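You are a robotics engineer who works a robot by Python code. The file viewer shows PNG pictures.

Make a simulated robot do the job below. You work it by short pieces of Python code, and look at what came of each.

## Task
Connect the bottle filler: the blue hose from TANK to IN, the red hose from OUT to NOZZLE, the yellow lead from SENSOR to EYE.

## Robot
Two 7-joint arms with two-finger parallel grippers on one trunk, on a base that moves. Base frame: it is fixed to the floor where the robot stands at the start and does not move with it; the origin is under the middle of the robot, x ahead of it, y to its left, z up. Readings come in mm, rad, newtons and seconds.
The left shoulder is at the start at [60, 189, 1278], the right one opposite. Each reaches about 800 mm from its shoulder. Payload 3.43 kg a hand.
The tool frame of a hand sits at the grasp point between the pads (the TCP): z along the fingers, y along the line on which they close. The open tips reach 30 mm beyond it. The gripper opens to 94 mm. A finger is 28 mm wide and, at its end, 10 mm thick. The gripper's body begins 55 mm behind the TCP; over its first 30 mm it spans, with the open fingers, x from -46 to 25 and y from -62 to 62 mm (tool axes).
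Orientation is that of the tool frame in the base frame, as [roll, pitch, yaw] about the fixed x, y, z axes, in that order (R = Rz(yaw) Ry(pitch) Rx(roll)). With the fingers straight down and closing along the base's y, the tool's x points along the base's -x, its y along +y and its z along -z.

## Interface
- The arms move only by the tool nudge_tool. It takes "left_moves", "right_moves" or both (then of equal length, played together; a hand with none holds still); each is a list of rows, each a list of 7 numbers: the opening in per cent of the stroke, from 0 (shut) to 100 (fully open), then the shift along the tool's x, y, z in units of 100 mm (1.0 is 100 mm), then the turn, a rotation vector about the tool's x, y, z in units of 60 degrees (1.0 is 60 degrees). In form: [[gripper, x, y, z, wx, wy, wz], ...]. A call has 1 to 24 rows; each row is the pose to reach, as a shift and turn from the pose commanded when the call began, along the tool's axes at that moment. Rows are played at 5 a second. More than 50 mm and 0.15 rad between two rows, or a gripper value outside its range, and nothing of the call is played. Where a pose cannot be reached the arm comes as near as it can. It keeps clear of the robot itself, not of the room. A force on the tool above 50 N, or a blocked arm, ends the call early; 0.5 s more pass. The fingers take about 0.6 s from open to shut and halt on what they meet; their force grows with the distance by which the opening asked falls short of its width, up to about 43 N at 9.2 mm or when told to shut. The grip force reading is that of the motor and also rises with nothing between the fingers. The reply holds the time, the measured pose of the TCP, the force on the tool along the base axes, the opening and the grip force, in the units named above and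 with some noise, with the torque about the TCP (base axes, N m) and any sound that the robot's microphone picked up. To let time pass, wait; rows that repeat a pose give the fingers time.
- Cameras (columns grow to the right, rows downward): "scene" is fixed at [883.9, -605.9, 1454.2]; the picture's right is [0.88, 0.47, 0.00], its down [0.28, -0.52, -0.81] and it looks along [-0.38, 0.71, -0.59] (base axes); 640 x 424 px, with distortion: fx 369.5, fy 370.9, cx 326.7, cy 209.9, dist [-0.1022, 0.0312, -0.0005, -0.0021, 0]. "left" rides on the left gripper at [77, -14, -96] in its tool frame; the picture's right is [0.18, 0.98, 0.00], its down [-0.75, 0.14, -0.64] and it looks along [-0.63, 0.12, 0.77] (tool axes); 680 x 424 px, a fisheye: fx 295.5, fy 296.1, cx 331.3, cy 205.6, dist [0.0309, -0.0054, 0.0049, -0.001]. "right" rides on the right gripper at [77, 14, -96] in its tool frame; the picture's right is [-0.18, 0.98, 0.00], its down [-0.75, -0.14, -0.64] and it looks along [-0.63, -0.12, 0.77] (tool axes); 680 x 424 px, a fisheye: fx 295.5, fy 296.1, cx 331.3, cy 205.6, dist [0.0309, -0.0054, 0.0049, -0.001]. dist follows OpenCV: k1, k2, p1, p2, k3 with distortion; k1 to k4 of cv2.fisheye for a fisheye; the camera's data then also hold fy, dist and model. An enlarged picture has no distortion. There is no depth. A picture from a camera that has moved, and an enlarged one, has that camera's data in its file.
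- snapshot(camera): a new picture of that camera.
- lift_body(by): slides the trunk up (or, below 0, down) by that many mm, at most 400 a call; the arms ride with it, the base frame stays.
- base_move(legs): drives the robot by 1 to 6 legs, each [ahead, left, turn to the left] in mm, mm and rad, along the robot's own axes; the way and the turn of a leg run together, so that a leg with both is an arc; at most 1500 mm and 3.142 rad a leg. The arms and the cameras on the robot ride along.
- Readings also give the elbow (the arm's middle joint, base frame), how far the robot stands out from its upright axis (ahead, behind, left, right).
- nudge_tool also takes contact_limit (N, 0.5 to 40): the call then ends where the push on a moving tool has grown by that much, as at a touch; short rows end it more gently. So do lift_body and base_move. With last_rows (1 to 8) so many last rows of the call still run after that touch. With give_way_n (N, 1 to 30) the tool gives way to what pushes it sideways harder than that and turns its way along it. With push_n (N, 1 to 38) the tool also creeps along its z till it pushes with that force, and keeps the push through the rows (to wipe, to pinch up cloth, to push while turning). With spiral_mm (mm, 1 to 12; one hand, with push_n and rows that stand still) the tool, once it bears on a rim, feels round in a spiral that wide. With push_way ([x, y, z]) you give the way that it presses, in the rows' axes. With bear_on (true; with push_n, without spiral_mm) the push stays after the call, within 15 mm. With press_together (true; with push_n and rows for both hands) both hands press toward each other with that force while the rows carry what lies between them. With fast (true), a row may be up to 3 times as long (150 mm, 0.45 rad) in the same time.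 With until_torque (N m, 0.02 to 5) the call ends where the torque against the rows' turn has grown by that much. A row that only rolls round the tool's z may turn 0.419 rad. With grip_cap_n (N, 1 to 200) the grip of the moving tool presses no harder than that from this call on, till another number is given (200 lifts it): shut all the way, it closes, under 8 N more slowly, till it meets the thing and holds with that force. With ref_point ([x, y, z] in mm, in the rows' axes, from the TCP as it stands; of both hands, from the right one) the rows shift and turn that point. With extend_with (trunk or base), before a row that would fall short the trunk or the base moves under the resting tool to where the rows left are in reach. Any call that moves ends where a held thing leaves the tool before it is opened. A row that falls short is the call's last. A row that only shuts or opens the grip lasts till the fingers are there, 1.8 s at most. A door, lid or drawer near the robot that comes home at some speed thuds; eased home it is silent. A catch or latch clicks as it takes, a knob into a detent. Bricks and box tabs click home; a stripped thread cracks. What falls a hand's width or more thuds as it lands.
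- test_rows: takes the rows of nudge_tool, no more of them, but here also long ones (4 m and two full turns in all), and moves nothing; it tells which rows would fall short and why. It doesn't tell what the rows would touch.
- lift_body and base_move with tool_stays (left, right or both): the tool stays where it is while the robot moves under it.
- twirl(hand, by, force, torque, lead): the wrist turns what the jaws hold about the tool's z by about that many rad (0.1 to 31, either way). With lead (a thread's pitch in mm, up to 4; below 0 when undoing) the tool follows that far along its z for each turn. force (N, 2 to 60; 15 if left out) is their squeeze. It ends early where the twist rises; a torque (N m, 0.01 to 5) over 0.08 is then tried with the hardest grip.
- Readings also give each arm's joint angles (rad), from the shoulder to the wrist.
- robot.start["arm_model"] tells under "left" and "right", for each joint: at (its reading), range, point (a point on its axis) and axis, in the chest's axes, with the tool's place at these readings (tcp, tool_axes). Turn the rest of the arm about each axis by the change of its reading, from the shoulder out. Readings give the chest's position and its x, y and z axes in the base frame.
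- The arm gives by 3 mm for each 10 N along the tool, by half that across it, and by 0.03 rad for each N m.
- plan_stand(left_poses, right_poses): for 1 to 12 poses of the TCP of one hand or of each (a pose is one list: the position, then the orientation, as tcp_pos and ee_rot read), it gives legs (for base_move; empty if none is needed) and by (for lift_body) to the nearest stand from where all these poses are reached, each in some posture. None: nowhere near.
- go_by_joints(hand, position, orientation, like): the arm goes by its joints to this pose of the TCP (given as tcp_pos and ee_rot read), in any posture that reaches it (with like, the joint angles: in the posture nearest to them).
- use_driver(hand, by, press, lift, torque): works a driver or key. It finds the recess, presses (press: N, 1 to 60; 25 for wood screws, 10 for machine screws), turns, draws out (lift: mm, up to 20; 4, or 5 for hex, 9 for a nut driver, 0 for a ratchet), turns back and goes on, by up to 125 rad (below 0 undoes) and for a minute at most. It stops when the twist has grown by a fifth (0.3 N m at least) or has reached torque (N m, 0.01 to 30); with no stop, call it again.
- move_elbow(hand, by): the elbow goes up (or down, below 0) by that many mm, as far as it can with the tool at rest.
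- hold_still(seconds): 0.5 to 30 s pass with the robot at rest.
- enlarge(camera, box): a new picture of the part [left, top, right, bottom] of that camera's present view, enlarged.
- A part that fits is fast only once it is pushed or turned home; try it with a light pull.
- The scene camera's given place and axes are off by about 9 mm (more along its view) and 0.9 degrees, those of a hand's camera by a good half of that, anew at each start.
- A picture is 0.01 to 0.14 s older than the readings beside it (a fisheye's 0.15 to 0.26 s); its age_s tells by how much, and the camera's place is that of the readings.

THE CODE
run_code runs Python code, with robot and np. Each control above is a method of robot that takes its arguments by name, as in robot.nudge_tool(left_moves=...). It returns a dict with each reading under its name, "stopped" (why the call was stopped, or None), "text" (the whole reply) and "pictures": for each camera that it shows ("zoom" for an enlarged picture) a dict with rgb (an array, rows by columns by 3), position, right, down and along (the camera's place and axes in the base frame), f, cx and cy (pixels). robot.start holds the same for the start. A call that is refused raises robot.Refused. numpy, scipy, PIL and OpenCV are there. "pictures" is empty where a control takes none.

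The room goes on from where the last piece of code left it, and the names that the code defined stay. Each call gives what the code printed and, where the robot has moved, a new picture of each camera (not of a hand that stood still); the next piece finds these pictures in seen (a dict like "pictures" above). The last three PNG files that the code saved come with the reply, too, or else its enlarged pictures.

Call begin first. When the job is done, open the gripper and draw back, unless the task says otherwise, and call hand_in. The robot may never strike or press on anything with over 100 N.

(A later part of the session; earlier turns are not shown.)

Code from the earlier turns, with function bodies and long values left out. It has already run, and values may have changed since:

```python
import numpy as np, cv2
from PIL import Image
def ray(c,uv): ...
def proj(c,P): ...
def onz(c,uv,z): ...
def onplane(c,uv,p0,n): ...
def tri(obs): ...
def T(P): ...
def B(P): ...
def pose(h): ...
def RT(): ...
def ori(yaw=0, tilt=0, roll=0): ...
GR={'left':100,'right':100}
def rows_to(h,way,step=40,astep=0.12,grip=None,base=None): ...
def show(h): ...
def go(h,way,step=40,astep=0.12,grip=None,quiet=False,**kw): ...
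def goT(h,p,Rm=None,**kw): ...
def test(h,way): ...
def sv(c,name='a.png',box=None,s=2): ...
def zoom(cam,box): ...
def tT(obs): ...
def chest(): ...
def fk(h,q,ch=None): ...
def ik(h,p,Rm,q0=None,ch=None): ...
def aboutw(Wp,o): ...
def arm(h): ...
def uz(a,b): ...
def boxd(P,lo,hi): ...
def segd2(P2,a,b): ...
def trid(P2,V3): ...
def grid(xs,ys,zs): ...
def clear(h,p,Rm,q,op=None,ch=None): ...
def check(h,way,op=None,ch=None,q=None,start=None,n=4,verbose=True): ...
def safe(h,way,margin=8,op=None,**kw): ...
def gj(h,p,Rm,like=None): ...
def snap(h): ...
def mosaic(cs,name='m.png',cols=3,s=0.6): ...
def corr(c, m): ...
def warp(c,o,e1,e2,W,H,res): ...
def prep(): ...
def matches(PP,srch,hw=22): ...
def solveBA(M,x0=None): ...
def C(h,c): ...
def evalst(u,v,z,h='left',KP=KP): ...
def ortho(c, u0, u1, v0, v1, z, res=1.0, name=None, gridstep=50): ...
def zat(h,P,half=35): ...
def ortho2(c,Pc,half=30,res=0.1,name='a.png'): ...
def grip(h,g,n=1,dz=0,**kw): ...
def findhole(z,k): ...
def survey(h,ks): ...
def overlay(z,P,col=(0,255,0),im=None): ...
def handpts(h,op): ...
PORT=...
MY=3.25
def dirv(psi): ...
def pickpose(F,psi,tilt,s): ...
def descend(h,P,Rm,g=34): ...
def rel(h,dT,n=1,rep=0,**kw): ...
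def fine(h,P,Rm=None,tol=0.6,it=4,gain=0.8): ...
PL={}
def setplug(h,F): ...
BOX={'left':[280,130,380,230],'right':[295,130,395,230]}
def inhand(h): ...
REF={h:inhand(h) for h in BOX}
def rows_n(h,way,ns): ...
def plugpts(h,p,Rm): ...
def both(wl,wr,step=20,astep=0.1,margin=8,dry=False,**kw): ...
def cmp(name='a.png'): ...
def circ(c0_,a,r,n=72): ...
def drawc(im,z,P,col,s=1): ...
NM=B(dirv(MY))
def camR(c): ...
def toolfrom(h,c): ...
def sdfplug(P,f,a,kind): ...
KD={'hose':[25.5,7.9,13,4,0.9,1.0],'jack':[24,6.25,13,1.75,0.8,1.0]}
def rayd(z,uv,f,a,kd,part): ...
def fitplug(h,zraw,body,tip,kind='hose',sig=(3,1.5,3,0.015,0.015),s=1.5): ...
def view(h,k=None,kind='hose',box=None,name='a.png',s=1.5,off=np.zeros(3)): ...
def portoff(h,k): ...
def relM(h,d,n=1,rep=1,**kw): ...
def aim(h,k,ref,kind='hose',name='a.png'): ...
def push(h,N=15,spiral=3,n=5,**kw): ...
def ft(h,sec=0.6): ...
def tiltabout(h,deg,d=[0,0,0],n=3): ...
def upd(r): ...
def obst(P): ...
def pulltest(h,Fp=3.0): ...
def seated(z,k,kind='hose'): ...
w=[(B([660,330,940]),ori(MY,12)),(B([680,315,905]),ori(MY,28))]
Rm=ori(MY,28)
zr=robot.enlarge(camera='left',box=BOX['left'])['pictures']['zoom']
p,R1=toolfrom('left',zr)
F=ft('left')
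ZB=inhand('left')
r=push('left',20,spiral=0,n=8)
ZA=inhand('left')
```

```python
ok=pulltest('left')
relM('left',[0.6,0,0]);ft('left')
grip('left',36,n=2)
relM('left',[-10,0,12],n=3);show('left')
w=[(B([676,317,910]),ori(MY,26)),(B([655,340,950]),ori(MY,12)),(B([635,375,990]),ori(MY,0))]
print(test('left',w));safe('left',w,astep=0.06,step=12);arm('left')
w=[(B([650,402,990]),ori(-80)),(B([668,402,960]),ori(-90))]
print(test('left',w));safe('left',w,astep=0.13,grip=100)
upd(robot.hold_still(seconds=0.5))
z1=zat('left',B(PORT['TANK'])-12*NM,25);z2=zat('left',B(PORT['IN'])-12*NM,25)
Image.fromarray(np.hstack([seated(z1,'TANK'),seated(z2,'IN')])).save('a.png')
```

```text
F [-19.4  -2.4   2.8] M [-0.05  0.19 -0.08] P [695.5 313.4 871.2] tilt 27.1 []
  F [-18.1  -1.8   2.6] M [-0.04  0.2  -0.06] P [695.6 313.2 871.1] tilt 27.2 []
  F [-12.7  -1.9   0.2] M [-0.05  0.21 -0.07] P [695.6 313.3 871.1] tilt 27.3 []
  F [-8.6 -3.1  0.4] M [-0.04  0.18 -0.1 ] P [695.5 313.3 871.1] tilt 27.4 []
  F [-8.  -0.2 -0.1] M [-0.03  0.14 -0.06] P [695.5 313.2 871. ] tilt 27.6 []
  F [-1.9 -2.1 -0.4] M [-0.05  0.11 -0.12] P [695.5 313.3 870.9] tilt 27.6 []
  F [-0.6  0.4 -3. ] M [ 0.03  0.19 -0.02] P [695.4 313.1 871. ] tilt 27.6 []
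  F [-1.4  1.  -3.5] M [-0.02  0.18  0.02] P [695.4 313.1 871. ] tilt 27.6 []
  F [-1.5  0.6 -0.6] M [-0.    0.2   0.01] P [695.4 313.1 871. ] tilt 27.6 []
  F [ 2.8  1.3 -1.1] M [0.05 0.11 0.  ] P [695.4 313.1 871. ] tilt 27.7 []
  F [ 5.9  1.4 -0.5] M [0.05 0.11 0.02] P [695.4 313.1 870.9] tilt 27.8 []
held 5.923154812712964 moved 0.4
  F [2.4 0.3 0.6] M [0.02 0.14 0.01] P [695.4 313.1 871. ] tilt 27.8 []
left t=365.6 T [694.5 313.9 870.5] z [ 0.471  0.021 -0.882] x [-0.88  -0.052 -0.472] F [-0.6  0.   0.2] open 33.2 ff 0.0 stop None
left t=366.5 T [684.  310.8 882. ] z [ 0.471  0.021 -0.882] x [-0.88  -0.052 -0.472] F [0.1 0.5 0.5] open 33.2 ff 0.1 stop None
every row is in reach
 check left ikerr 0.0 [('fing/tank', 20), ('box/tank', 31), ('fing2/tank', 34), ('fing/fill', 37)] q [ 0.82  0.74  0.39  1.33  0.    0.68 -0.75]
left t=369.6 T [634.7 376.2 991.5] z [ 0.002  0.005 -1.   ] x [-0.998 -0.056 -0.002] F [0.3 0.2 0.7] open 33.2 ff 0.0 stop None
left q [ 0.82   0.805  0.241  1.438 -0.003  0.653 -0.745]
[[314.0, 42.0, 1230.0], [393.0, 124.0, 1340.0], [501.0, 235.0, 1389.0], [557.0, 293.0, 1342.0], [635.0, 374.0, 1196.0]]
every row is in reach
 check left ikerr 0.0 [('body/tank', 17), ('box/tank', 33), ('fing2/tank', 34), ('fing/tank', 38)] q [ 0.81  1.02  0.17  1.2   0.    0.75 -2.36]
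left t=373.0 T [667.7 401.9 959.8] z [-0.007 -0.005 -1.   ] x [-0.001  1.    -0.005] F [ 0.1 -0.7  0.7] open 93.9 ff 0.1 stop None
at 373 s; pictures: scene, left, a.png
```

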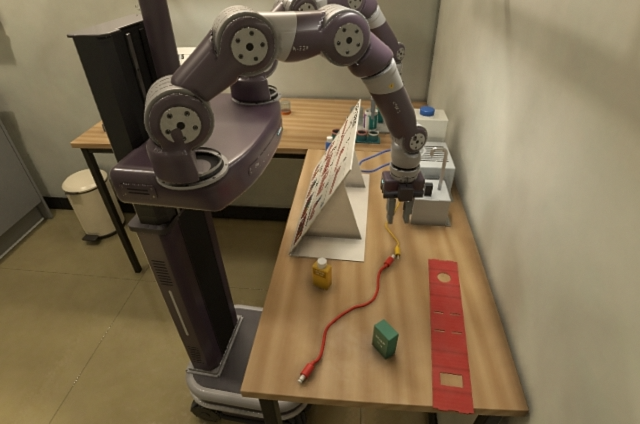

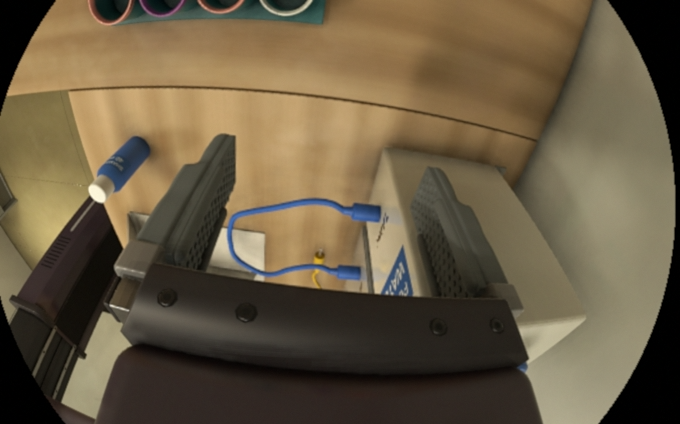

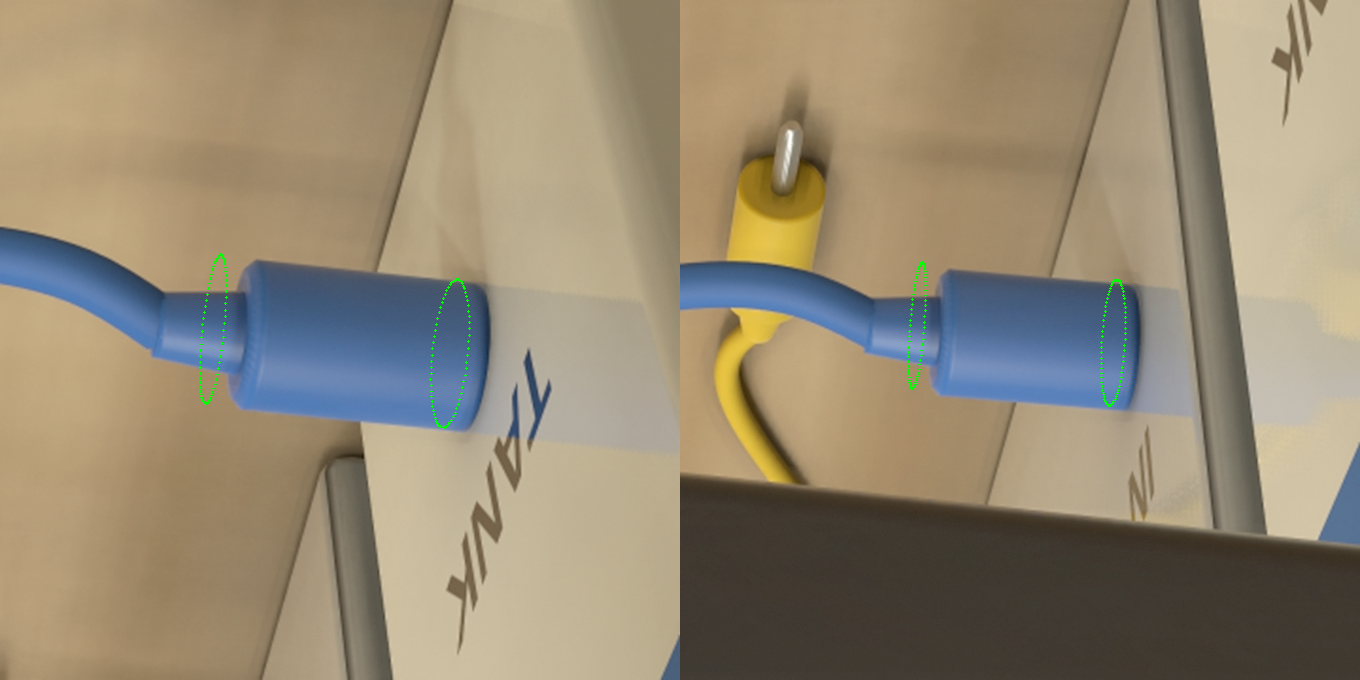

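```python
KL={'rfar':([680,-208,832],(62,5)),'rfarhi':([680,-208,900],(62,5)),'mid':([695,-40,885],(60,0))}
KR={'rnear':([541,-505,832],(-114,5)),'rnearhi':([541,-505,900],(-114,5)),'mid':([650,-330,890],(-70,0))}
for st in [(200,-144,1230),(170,-190,1230),(190,-190,1200)]:
    evalst(*st,h='left',KP=KL);evalst(*st,h='right',KP=KR)
```

```text
(200, -144, 1230)
   rfar e0 q5 -0.2 q6 0.60 fore/sign 19
   rfarhi e0 q5 -0.1 q6 0.64 wrist/sign 51
   mid e0 q5 0.0 q6 0.45 wrist/neck 53
(200, -144, 1230)
   rnear e0 q5 -0.5 q6 0.19 wrist/green 112
   rnearhi e0 q5 -0.4 q6 0.22 upper/lamp 138
   mid e0 q5 -0.0 q6 0.29 fore/sign 103
(170, -190, 1230)
   rfar e0 q5 -0.2 q6 0.60 fore/sign 16
   rfarhi e0 q5 -0.1 q6 0.65 wrist/sign 51
   mid e0 q5 0.0 q6 0.53 wrist/neck 53
(170, -190, 1230)
   rnear e0 q5 -0.5 q6 0.20 wrist/green 112
   rnearhi e0 q5 -0.4 q6 0.23 upper/lamp 145
   mid e0 q5 -0.0 q6 0.39 fore/sign 103
(190, -190, 1200)
   rfar e0 q5 -0.2 q6 0.55 fore/sign 20
   rfarhi e0 q5 -0.1 q6 0.62 wrist/sign 51
   mid e0 q5 0.0 q6 0.50 wrist/neck 53
(190, -190, 1200)
   rnear e0 q5 -0.5 q6 0.20 wrist/green 112
   rnearhi e0 q5 -0.4 q6 0.23 upper/lamp 144
   mid e0 q5 -0.0 q6 0.37 fore/sign 103
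at 373 s; pictures: none, as the robot has not moved
```

```python
r=upd(robot.base_move(legs=[[-48,0,0]],tool_stays='right'));print(r['stopped'],T([*r['robot x, y, heading'][:2],0]));show('left');show('right')
assert not r['stopped']
w=[(B([660,-300,925]),ori(-95)),(B([570,-450,915]),ori(-114,3)),(B([543,-500,882]),ori(-114,5))]
print(test('right',w));safe('right',w,step=25,grip=36);arm('right')
w=[(B([620,400,990]),ori(-80)),(B([620,400,990]),ori(0)),(B([630,400,985]),ori(85))]
print(test('left',w));safe('left',w,astep=0.14,grip=36,op=60)
w=[(B([655,330,930]),ori(88)),(B([662,240,915]),ori(88)),(B([682,100,905]),ori(88)),(B([690,-100,900]),ori(80)),(B([682,-205,880]),ori(62,5))]
print(test('left',w));safe('left',w,step=32);arm('left')
upd(robot.hold_still(seconds=0.5))
z=zat('left',B([686,-198,809]),50);_=ortho2(z,[686,-198,809])
z=zat('right',B([538,-512,809]),50);_=ortho2(z,[538,-512,809],name='b.png')
```

```text
None [ 201.628 -145.112    0.   ]
left t=375.0 T [619.9 401.9 959.1] z [-0.006 -0.006 -1.   ] x [-0.003  1.    -0.006] F [ 0.8 -0.1  0.3] open 93.9 ff 0.1 stop None
right t=375.0 T [ 703.1 -118.4  906.1] z [-0.002 -0.007 -1.   ] x [-0.178  0.984 -0.006] F [-0.1 -0.1  0.1] open 30.4 ff 0.0 stop None
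every row is in reach
 check right ikerr 0.0 [('fing/green', 35), ('body/sign', 51), ('wrist/sign', 57), ('fing2/green', 58)] q [ 0.45  0.57  0.9   1.5  -0.47  0.19  1.98]
right t=379.3 T [ 539.3 -498.4  880.8] z [-0.034 -0.077 -0.996] x [ 0.404  0.911 -0.084] F [ 0.1  0.4 -0.3] open 34.2 ff 0.0 stop None
right q [ 0.454  0.555  0.913  1.506 -0.485  0.183  1.997]
[[257.0, -337.0, 1230.0], [331.0, -375.0, 1365.0], [475.0, -448.0, 1346.0], [519.0, -470.0, 1267.0], [546.0, -484.0, 1085.0]]
every row is in reach
 check left ikerr 0.0 [('body/tank', 48), ('fing2/tank', 53), ('fing/tank', 58), ('box/tank', 66)] q [0.79 0.99 0.16 1.17 0.   0.82 0.71]
left t=384.3 T [630.3 400.2 984.5] z [-0.003  0.    -1.   ] x [-0.082 -0.997 -0.   ] F [-0.2  0.2 -0.1] open 33.9 ff 0.0 stop None
every row is in reach
 check left ikerr 0.0 [('body/tank', 9), ('fing2/fill', 24), ('body/neck', 25), ('fing/fill', 29)] q [-0.55  1.13  0.28  1.14 -0.15  0.61  1.78]
left t=389.8 T [ 678.8 -202.2  879. ] z [ 0.043  0.079 -0.996] x [-0.47  -0.878 -0.09 ] F [0.4 0.7 0. ] open 33.9 ff 0.1 stop None
left q [-0.553  1.101  0.321  1.141 -0.161  0.586  1.784]
[[265.0, 39.0, 1231.0], [384.0, -38.0, 1303.0], [521.0, -125.0, 1292.0], [585.0, -166.0, 1238.0], [669.0, -220.0, 1084.0]]
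at 390 s; pictures: scene, right, left, a.png, b.png
```

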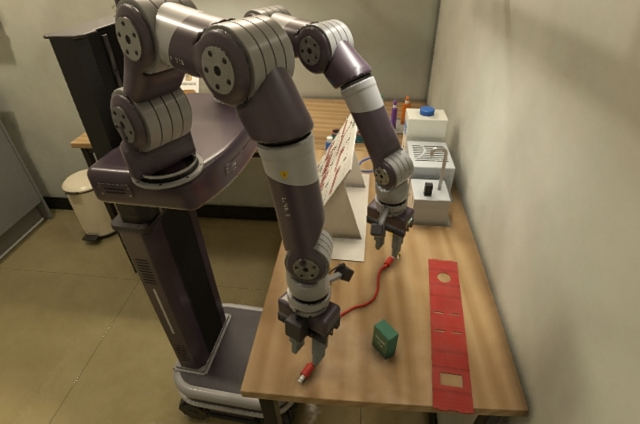

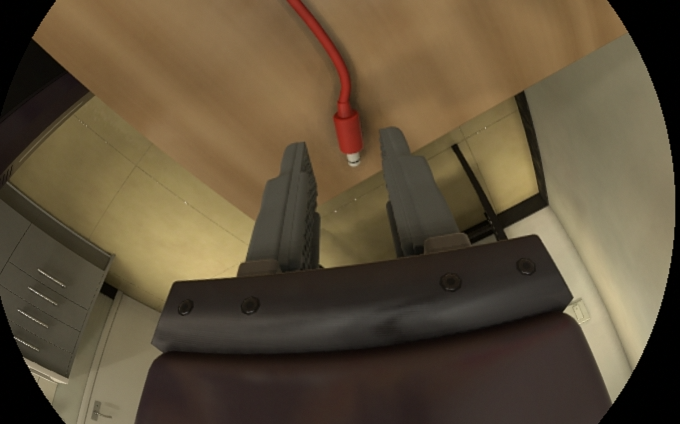

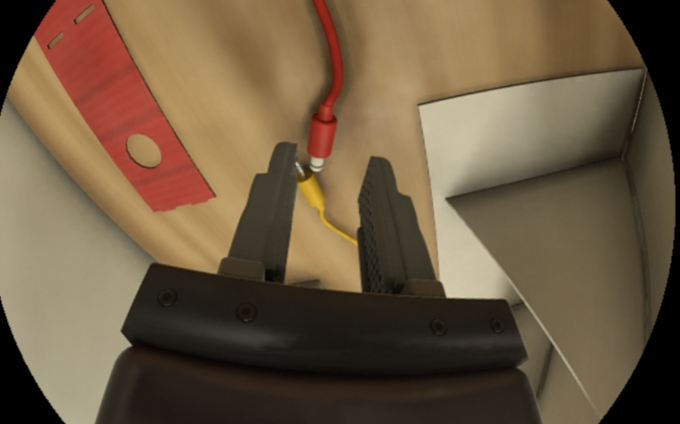

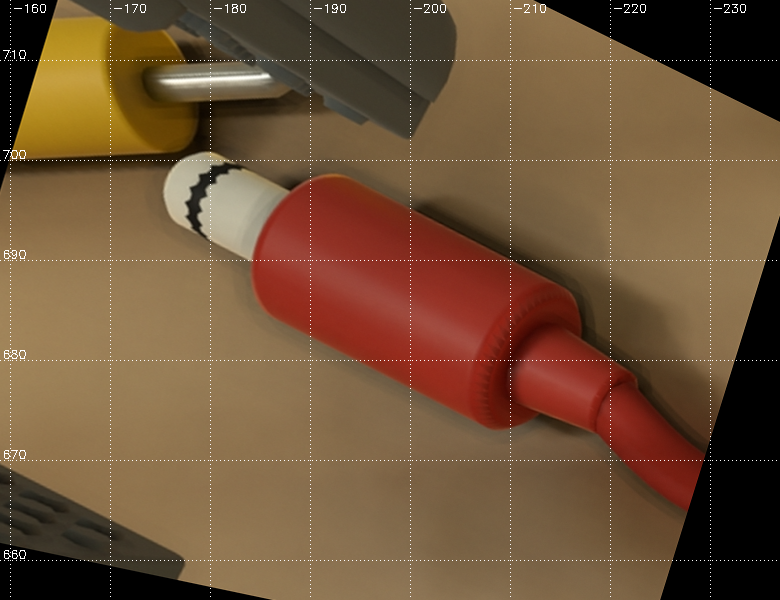

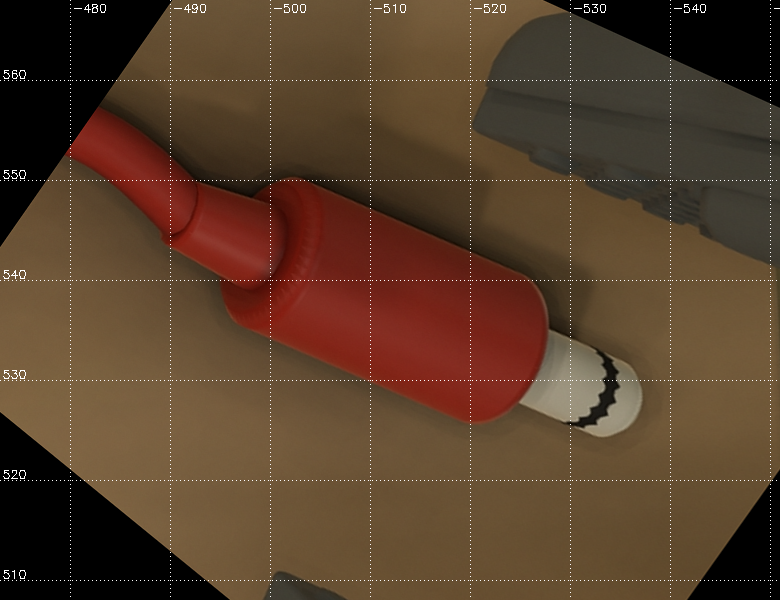

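```python
def lower(h,F,psi,tilt,s,g=31,zc=809,name='a.png'):
    P,Rm=pickpose(F,psi,tilt,s);GR[h]=g
    safe(h,[(B(P+[0,0,11]),Rm)],step=15,margin=8)
    fine(h,P+[0,0,7],Rm,tol=1.0,it=3,gain=0.6)
    r=rel(h,[0,0,-13],n=13,contact_limit=2.5);upd(robot.hold_still(seconds=0.5));show(h);print(r['stopped'])
    return look(h,F,psi,zc,name)
def look(h,F,psi,zc=809,name='a.png'):
    zr=inhand(h);z=C(h,zr);p,R1=toolfrom(h,zr)
    # top view in the hand's own heading: right = forward, centred on the TCP
    x=-R1[:,0].copy();x[2]=0;x/=np.linalg.norm(x);y=np.cross([0,0,1.],x)
    o_=np.array([p[0],p[1],zc])-25*x+25*y
    im,_=warp(z,o_,x,-y,750,500,0.1);im=(255*(im/255.)**0.75).astype(np.uint8)
    for s_ in range(-20,50,10): im[::4,250+s_*10]=255;cv2.putText(im,str(s_),(252+s_*10,12),0,0.45,(255,255,255),1)
    for y_ in range(-20,21,10): im[250-y_*10,::4]=255;cv2.putText(im,str(y_),(2,248-y_*10),0,0.45,(255,255,255),1)
    Image.fromarray(im).save(name);return p,x,y
LK={}
LK['left']=lower('left',[691.3,-189.3],63.3,5,21)
LK['right']=lower('right',[533.2,-522.5],-113.4,5,21,name='b.png')
```

```text
check left ikerr 0.0 [('fore/sign', 26), ('wrist/sign', 50), ('body/support', 69), ('body/sign', 76)] q [-0.55  1.23  0.3   1.04 -0.15  0.59  1.81]
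left t=391.4 T [ 683.9 -208.1  843.6] z [ 0.036  0.076 -0.996] x [-0.45  -0.889 -0.084] F [-0.2  0.1 -0.1] open 29.0 ff 0.0 stop None
    [ 681.1 -210.   842. ]
    [ 681.6 -208.2  841.1]
    [ 682.  -208.6  839. ]
left t=393.2 T [ 682.  -208.6  839. ] z [ 0.036  0.076 -0.996] x [-0.449 -0.89  -0.084] F [-0.4 -0.1 -0.5] open 29.0 ff 0.1 stop None
left t=396.4 T [ 681.3 -208.3  831.2] z [ 0.035  0.077 -0.996] x [-0.449 -0.89  -0.084] F [ 0.5 -1.  -0.9] open 29.0 ff 0.1 stop None
stopped in row 11 (left hand): the force on the tool changed by as much as was asked; the commanded pose now lies on the row's line, as far along as the tool got
 check right ikerr 0.0 [('body/green', 65), ('cam/green', 73), ('fing2/green', 86), ('fing/green', 91)] q [ 0.45  0.65  0.99  1.35 -0.57  0.17  2.07]
right t=397.9 T [ 541.7 -502.3  845. ] z [-0.033 -0.08  -0.996] x [ 0.399  0.913 -0.087] F [-1.5 -0.3  0.9] open 29.2 ff 0.1 stop None
    [ 542.6 -502.8  838.4]
    [ 540.2 -502.7  839.3]
    [ 540.7 -502.5  839.4]
right t=399.9 T [ 540.7 -502.5  839.4] z [-0.034 -0.08  -0.996] x [ 0.393  0.915 -0.087] F [-0.7  0.2  0.2] open 29.2 ff 0.0 stop None
right t=403.1 T [ 541.4 -504.4  831.5] z [-0.034 -0.08  -0.996] x [ 0.393  0.915 -0.087] F [ 0.  -0.9  0. ] open 29.2 ff 0.0 stop None
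stopped in row 11 (right hand): the force on the tool changed by as much as was asked; the commanded pose now lies on the row's line, as far along as the tool got
at 403 s; pictures: scene, right, left, a.png, b.png
```

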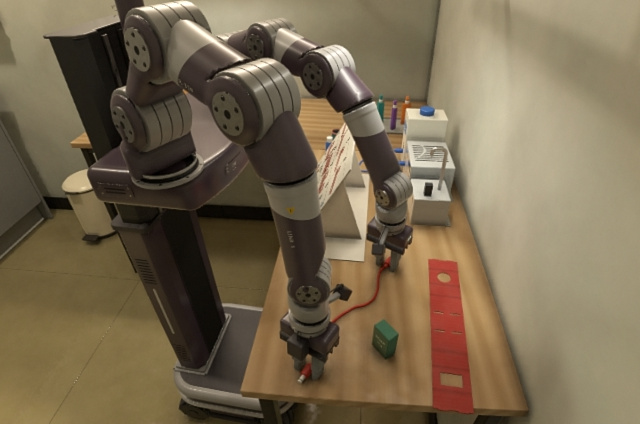

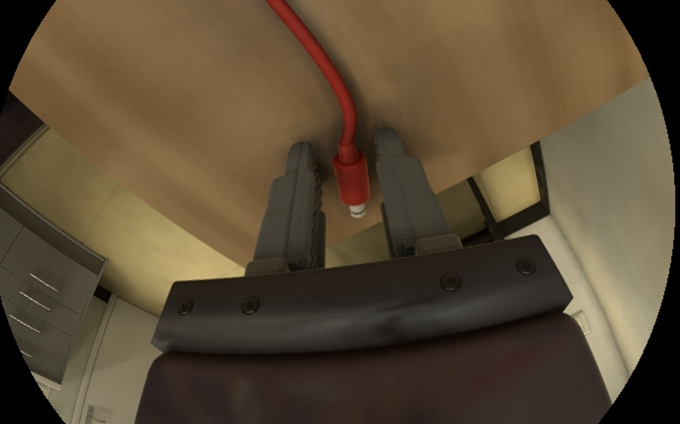

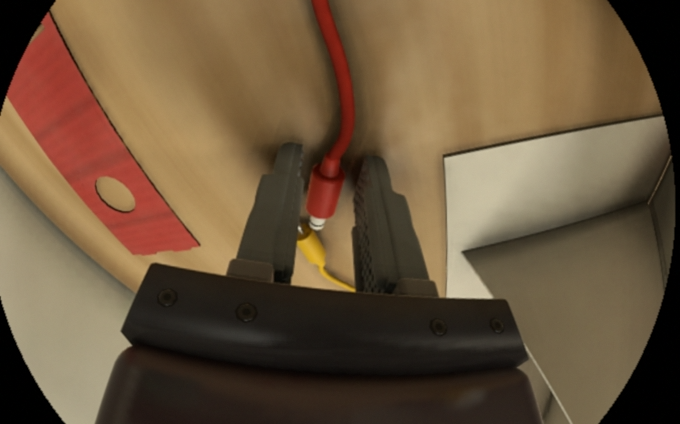

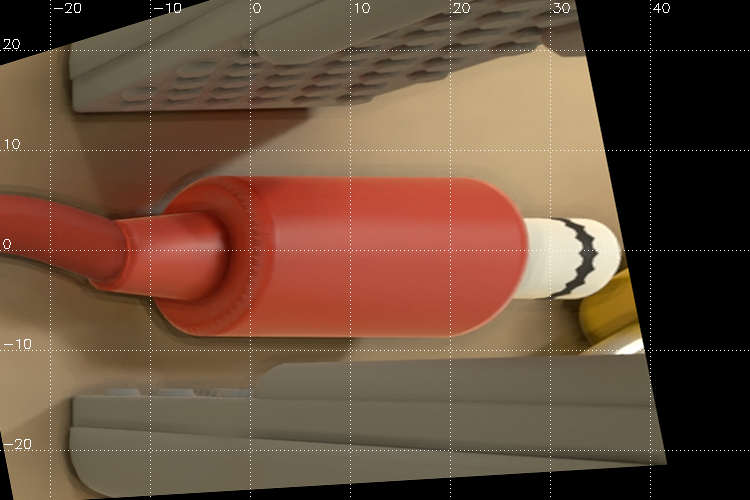

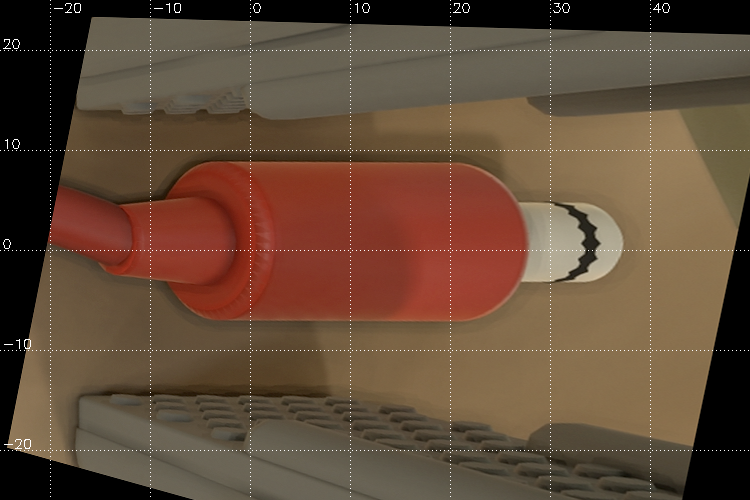

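```python
def take(h,s,zc=809,y0=0):
    zr=inhand(h);p,R1=toolfrom(h,zr);x=-R1[:,0].copy();x[2]=0;x/=np.linalg.norm(x)
    f=R1.T@(np.array([p[0],p[1],zc])+s*x-p);f[1]=y0;a=R1.T@x;a[1]=0
    grip(h,0,n=3);PL[h]=(f,a/np.linalg.norm(a));print(PL[h]);REF[h]=inhand(h)
take('left',21.3,y0=0.6);take('right',21.3,y0=-0.3)
print(np.linalg.norm(plugpts('left',*pose('left'))[0]-plugpts('right',*pose('right'))[0]))
both([([680,-211,860],(63.3,5)),([683,-200,895],(60,3))],[([543,-500,860],(-113.4,5)),([560,-480,905],(-105,3))],step=12)
upd(robot.hold_still(seconds=0.5));cmp()
```

```text
left t=404.1 T [ 681.2 -208.4  831.2] z [ 0.034  0.077 -0.996] x [-0.45  -0.889 -0.084] F [ 0.5 -0.6  0.8] open 14.3 ff 43.1 stop None
(array([-19.344,   0.6  ,  23.785]), array([-0.996,  0.   ,  0.085]))
right t=405.1 T [ 542.  -502.3  831. ] z [-0.034 -0.078 -0.996] x [ 0.393  0.915 -0.085] F [0.8 0.9 0.2] open 14.2 ff 42.5 stop None
(array([-19.295,  -0.3  ,  23.717]), array([-0.996,  0.   ,  0.088]))
297.6594760116539
  rear gap 292 tips [ 695. -180.  838.] [ 529. -531.  838.]
  rear gap 277 tips [ 699. -171.  872.] [ 551. -512.  882.]
 check left ikerr 0.0 [('fore/sign', 27), ('wrist/sign', 51), ('body/sign', 63)] q [-0.52  1.06  0.32  1.17 -0.09  0.6   1.66]
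 check right ikerr 0.0 [('body/green', 64), ('cam/green', 74), ('fing/green', 75)] q [ 0.39  0.56  0.77  1.62 -0.29  0.19  1.71]
every row is in reach
left t=407.2 T [ 683.8 -199.9  894.6] z [ 0.024  0.049 -0.998] x [-0.497 -0.866 -0.055] F [-0.2 -0.  -0.2] open 14.3 ff 43.3 stop None
right t=407.2 T [ 557.7 -481.5  906.6] z [-0.019 -0.054 -0.998] x [ 0.256  0.965 -0.057] F [ 0.1 -0.9  0.6] open 14.2 ff 42.7 stop None
at 408 s; pictures: scene, right, left, a.png
```

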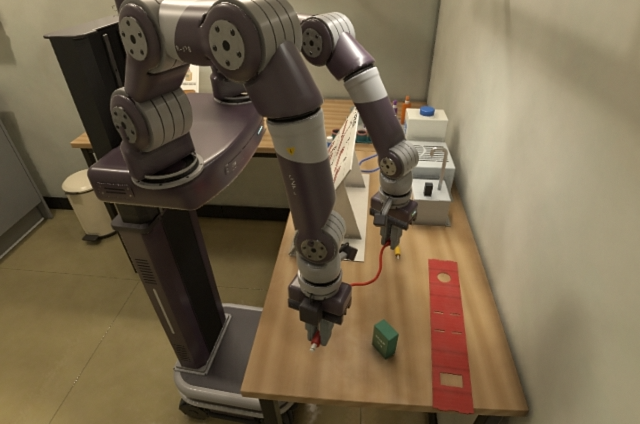

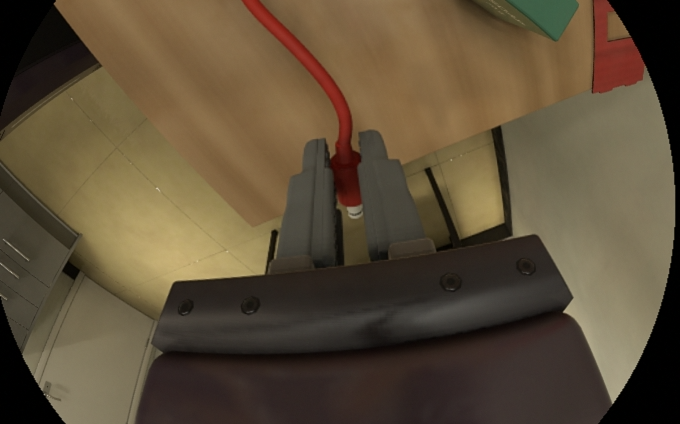

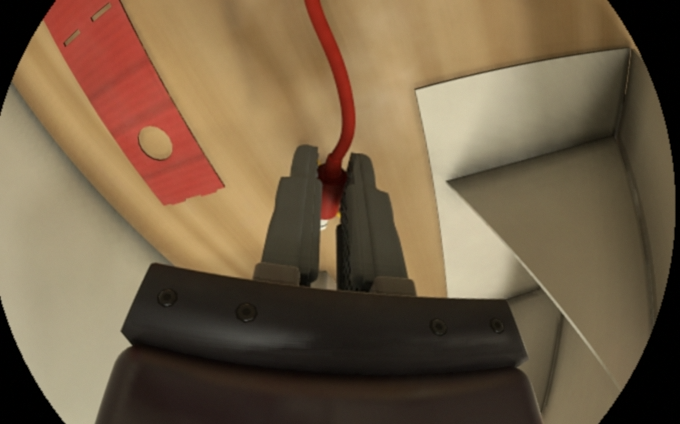

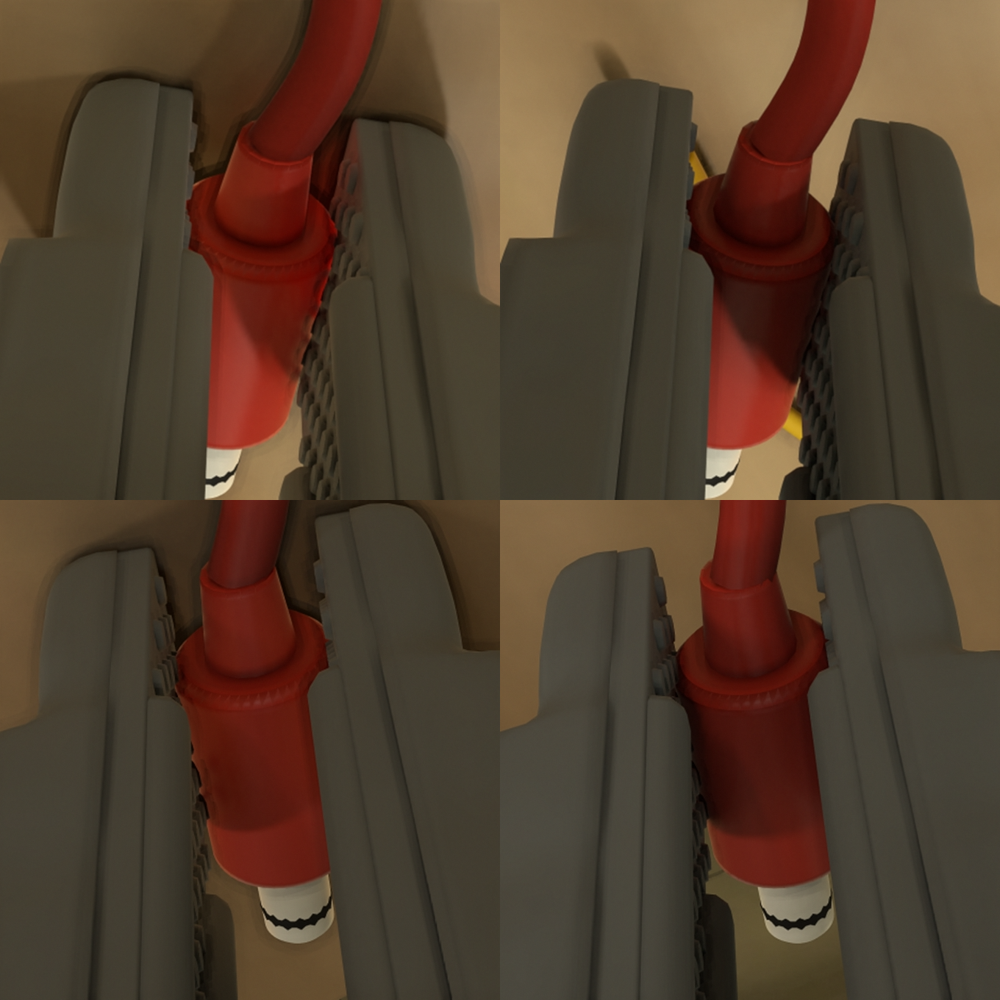

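```python
both([([692,-120,892],(55,0)),([696,-50,888],(58,0))],[([610,-410,915],(-85,0)),([690,-342,905],(-62,0))],step=12,astep=0.07)
r=upd(robot.base_move(legs=[[46,65,0]],tool_stays='both'));print(r['stopped'],T([*r['robot x, y, heading'][:2],0]));show('left');show('right')
```

```text
rear gap 273 tips [710. -93. 867.] [ 613. -442.  890.]
  rear gap 266 tips [713. -22. 863.] [ 705. -371.  880.]
 check left ikerr 0.0 [('fing2/noz', 28), ('fing/noz', 31), ('box/eye', 34)] q [-0.19  0.95  0.42  1.33  0.01  0.45  1.21]
 check right ikerr 0.0 [('fing/green', 19), ('fing2/green', 47), ('cam/sign', 89)] q [-0.01  0.84  0.52  1.33 -0.01  0.46  1.08]
every row is in reach
left t=412.1 T [696.3 -50.3 887.6] z [ 0.004 -0.006 -1.   ] x [-0.533 -0.846  0.003] F [-0.4  0.4  1.1] open 14.3 ff 43.3 stop None
right t=412.1 T [ 691.4 -341.5  905.4] z [ 0.003 -0.001 -1.   ] x [-0.464  0.886 -0.002] F [-0.1 -0.1 -0.4] open 14.2 ff 43.4 stop None
None [244.604 -82.005   0.   ]
left t=414.5 T [694.4 -51.8 888.4] z [ 0.004 -0.006 -1.   ] x [-0.533 -0.846  0.003] F [-0.9  0.4  0. ] open 14.3 ff 42.8 stop None
right t=414.5 T [ 690.9 -340.8  904.3] z [ 0.003  0.    -1.   ] x [-0.464  0.886 -0.001] F [0.8 0.1 0.1] open 14.2 ff 42.9 stop None
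at 415 s; pictures: scene, right, left
```

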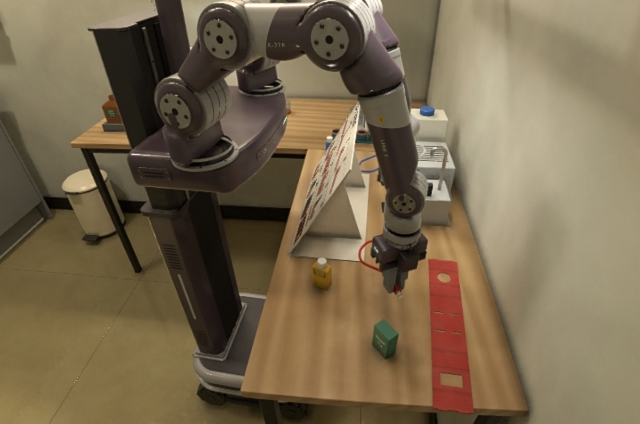

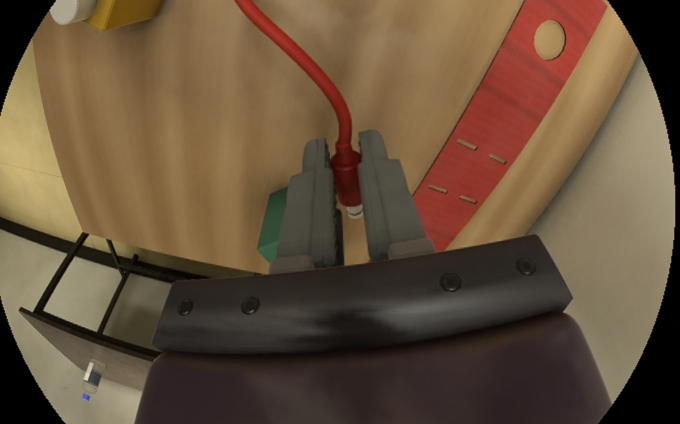

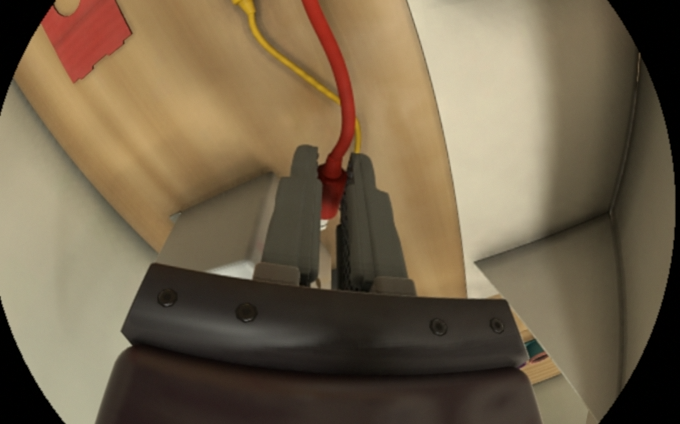

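```python
both([([698,40,888],(58,0)),([694,115,885],(58,0))],[([704,-254,900],(-64,0)),([706,-180,890],(-66,0))],step=14)
both([([692,116,880],(30,2)),([694,114,873],(MY,5))],[([706,-165,890],(-66,0)),([706,-148,890],(-66,0))],step=10,astep=0.06)
arm('left');upd(robot.hold_still(seconds=0.5))
BOX['left']=[275,145,375,245]
zr=view('left','OUT')
```

```text
rear gap 268 tips [715.  68. 863.] [ 718. -283.  875.]
  rear gap 268 tips [711. 143. 860.] [ 719. -210.  865.]
 check left ikerr 0.0 [('body/neck', 13), ('fing2/fill', 17), ('fing2/noz', 18)] q [0.05 0.81 0.54 1.52 0.01 0.27 0.97]
 check right ikerr 0.0 [('fing/green', 75), ('fore/sign', 80), ('fing2/green', 81)] q [-0.25  0.83  0.54  1.39 -0.01  0.38  1.39]
every row is in reach
left t=418.4 T [694.4 116.4 885.1] z [-0.  0. -1.] x [-0.532 -0.847  0.   ] F [-0.1  1.2  0.4] open 14.3 ff 43.3 stop None
right t=418.4 T [ 705.4 -179.8  891.1] z [-0.001 -0.001 -1.   ] x [-0.409  0.913  0.   ] F [-0.8 -0.2 -0.2] open 14.2 ff 43.1 stop None
  rear gap 261 tips [720. 133. 856.] [ 719. -195.  865.]
  rear gap 249 tips [728. 117. 851.] [ 719. -178.  865.]
 check left ikerr 0.0 [('box/fill', 15), ('fing2/fill', 18), ('body/fill', 21)] q [ 0.04  0.81  0.56  1.57 -0.02  0.11  0.05]
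 check right ikerr 0.0 [('body/support', 72), ('fore/sign', 80), ('wrist/sign', 82)] q [-0.32  0.85  0.53  1.36 -0.    0.4   1.46]
every row is in reach
left t=422.5 T [694.  113.4 873. ] z [ 0.089  0.008 -0.996] x [-0.994 -0.065 -0.089] F [-0.3  0.4  0.3] open 14.3 ff 42.9 stop None
right t=422.5 T [ 705.4 -147.7  889. ] z [-0.001 -0.002 -1.   ] x [-0.409  0.913 -0.002] F [ 0.2  0.  -1.4] open 14.2 ff 43.3 stop None
left q [ 0.037  0.81   0.564  1.576 -0.038  0.101  0.086]
[[312.0, 105.0, 1231.0], [427.0, 107.0, 1340.0], [589.0, 110.0, 1337.0], [640.0, 111.0, 1258.0], [675.0, 111.0, 1078.0]]
axis [0.998 0.056 0.003] tip-port (along,left,up) [-9.6  1.3  1.1]
at 423 s; pictures: scene, right, left, a.png
```

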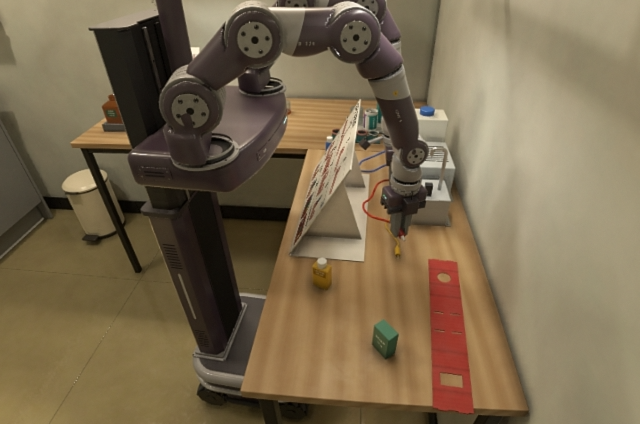

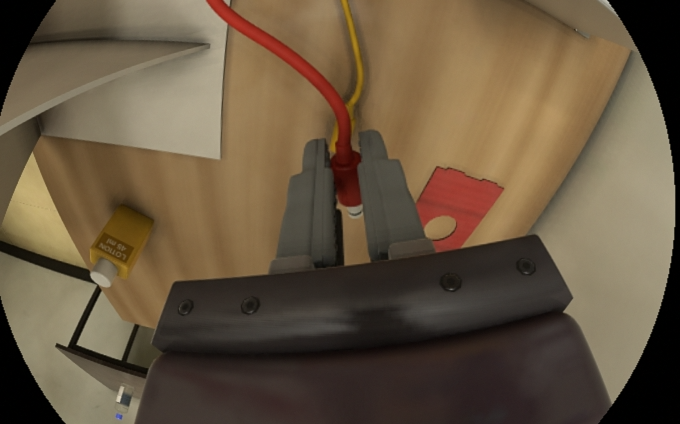

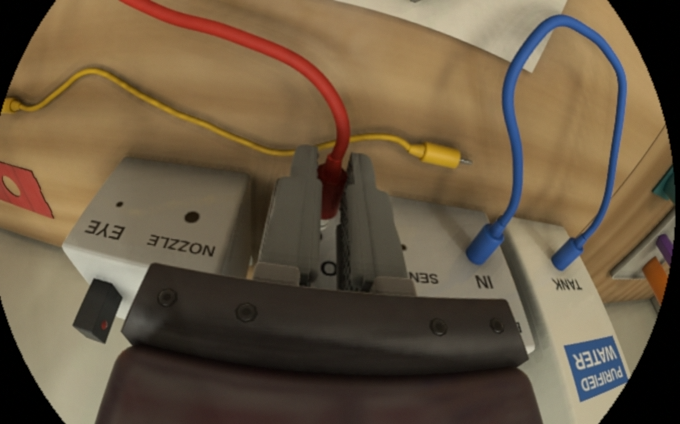

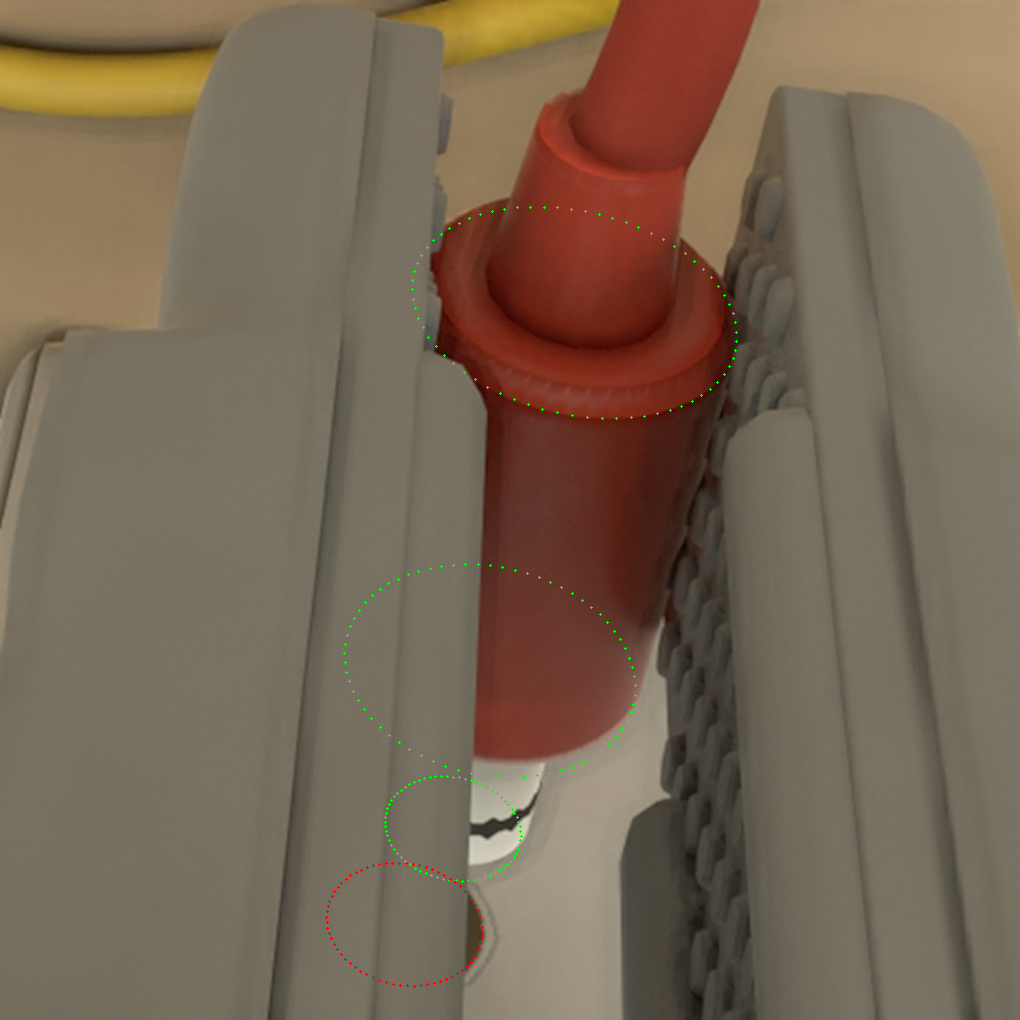

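```python
KD['hose']=[24.7,7.9,13,4,0.9,1.0]
PL['left']=fitplug('left',zr,[(505,198),(475,208),(447,226),(682,238),(710,262),(728,292),(662,622),(648,665),(632,706),(600,736),(560,754),(520,760),(480,757)],[(543,770),(535,805),(522,840),(500,858),(472,864)],sig=(1.2,1.2,1.2,0.015,0.015))
print(PL['left'])
e=aim('left','OUT',['NOZZLE'],name=None)
relM('left',[-e[0]-3.5,-e[1],-e[2]],n=4);show('left')
e=aim('left','OUT',['NOZZLE'])
```

```text
dx [ 1.067  0.151  0.265 -0.    -0.002] res [ 0.1   0.02 -0.1   0.04  0.03 -0.1   0.09  0.01 -0.04 -0.09 -0.02  0.04  0.07 -0.04  0.02  0.01  0.03 -0.02]
(array([-18.278,   0.751,  24.05 ]), array([-0.996,  0.002,  0.085]))
NOZZLE seen off by [ 0.08 -1.46  0.19] area 0.76
axis [0.998 0.065 0.004] tip-port (along,left,up) [-11.    3.2   1.3]
left t=424.9 T [702.  111.5 870.6] z [ 0.088  0.007 -0.996] x [-0.994 -0.062 -0.088] F [ 0.1  0.6 -0.6] open 14.3 ff 42.9 stop None
NOZZLE seen off by [ 0.06 -0.98 -1.88] area 0.72
axis [0.998 0.064 0.003] tip-port (along,left,up) [-3.3 -0.4  0.5]
at 425 s; pictures: scene, left, a.png
```

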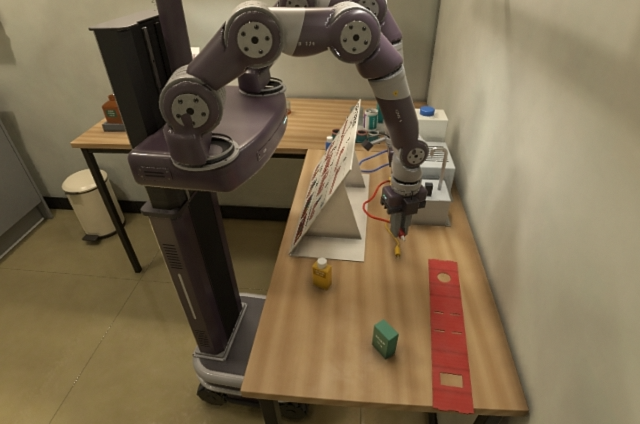

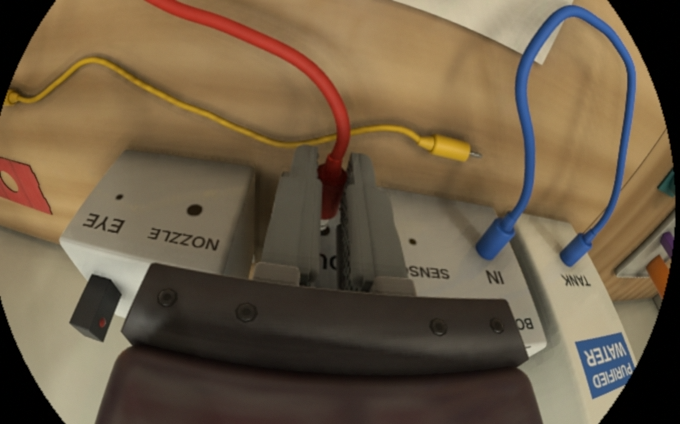

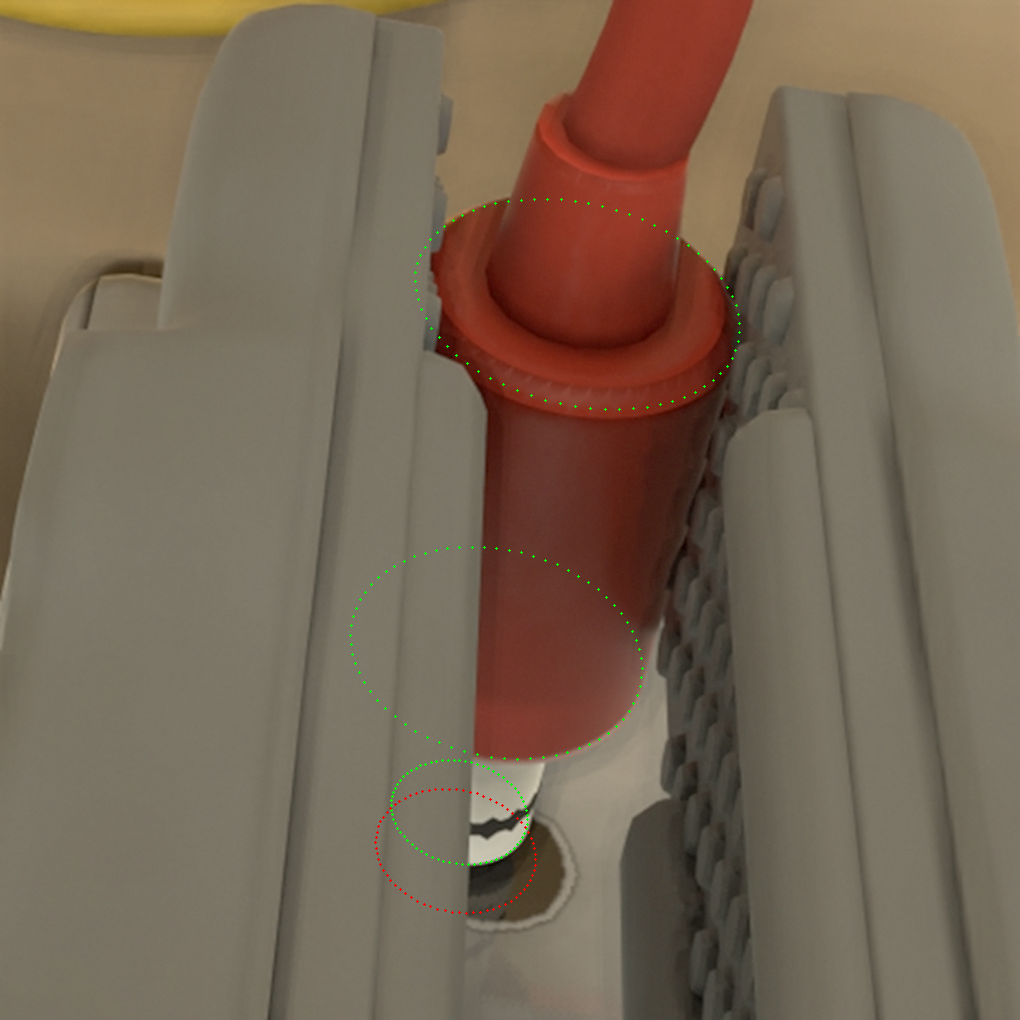

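```python
relM('left',[1.0,1.7,0]);show('left')
e=aim('left','OUT',['NOZZLE','SENSOR'])
```

```text
left t=426.0 T [701.6 112.  871.3] z [ 0.088  0.005 -0.996] x [-0.994 -0.062 -0.088] F [-0.1  0.6  1. ] open 14.3 ff 42.9 stop None
NOZZLE seen off by [-0.    0.09 -0.33] area 0.72
SENSOR seen off by [-0.07  1.18 -0.09] area 1.09
axis [0.998 0.065 0.003] tip-port (along,left,up) [-1.8  0.9 -0.3]
at 427 s; pictures: scene, a.png
```

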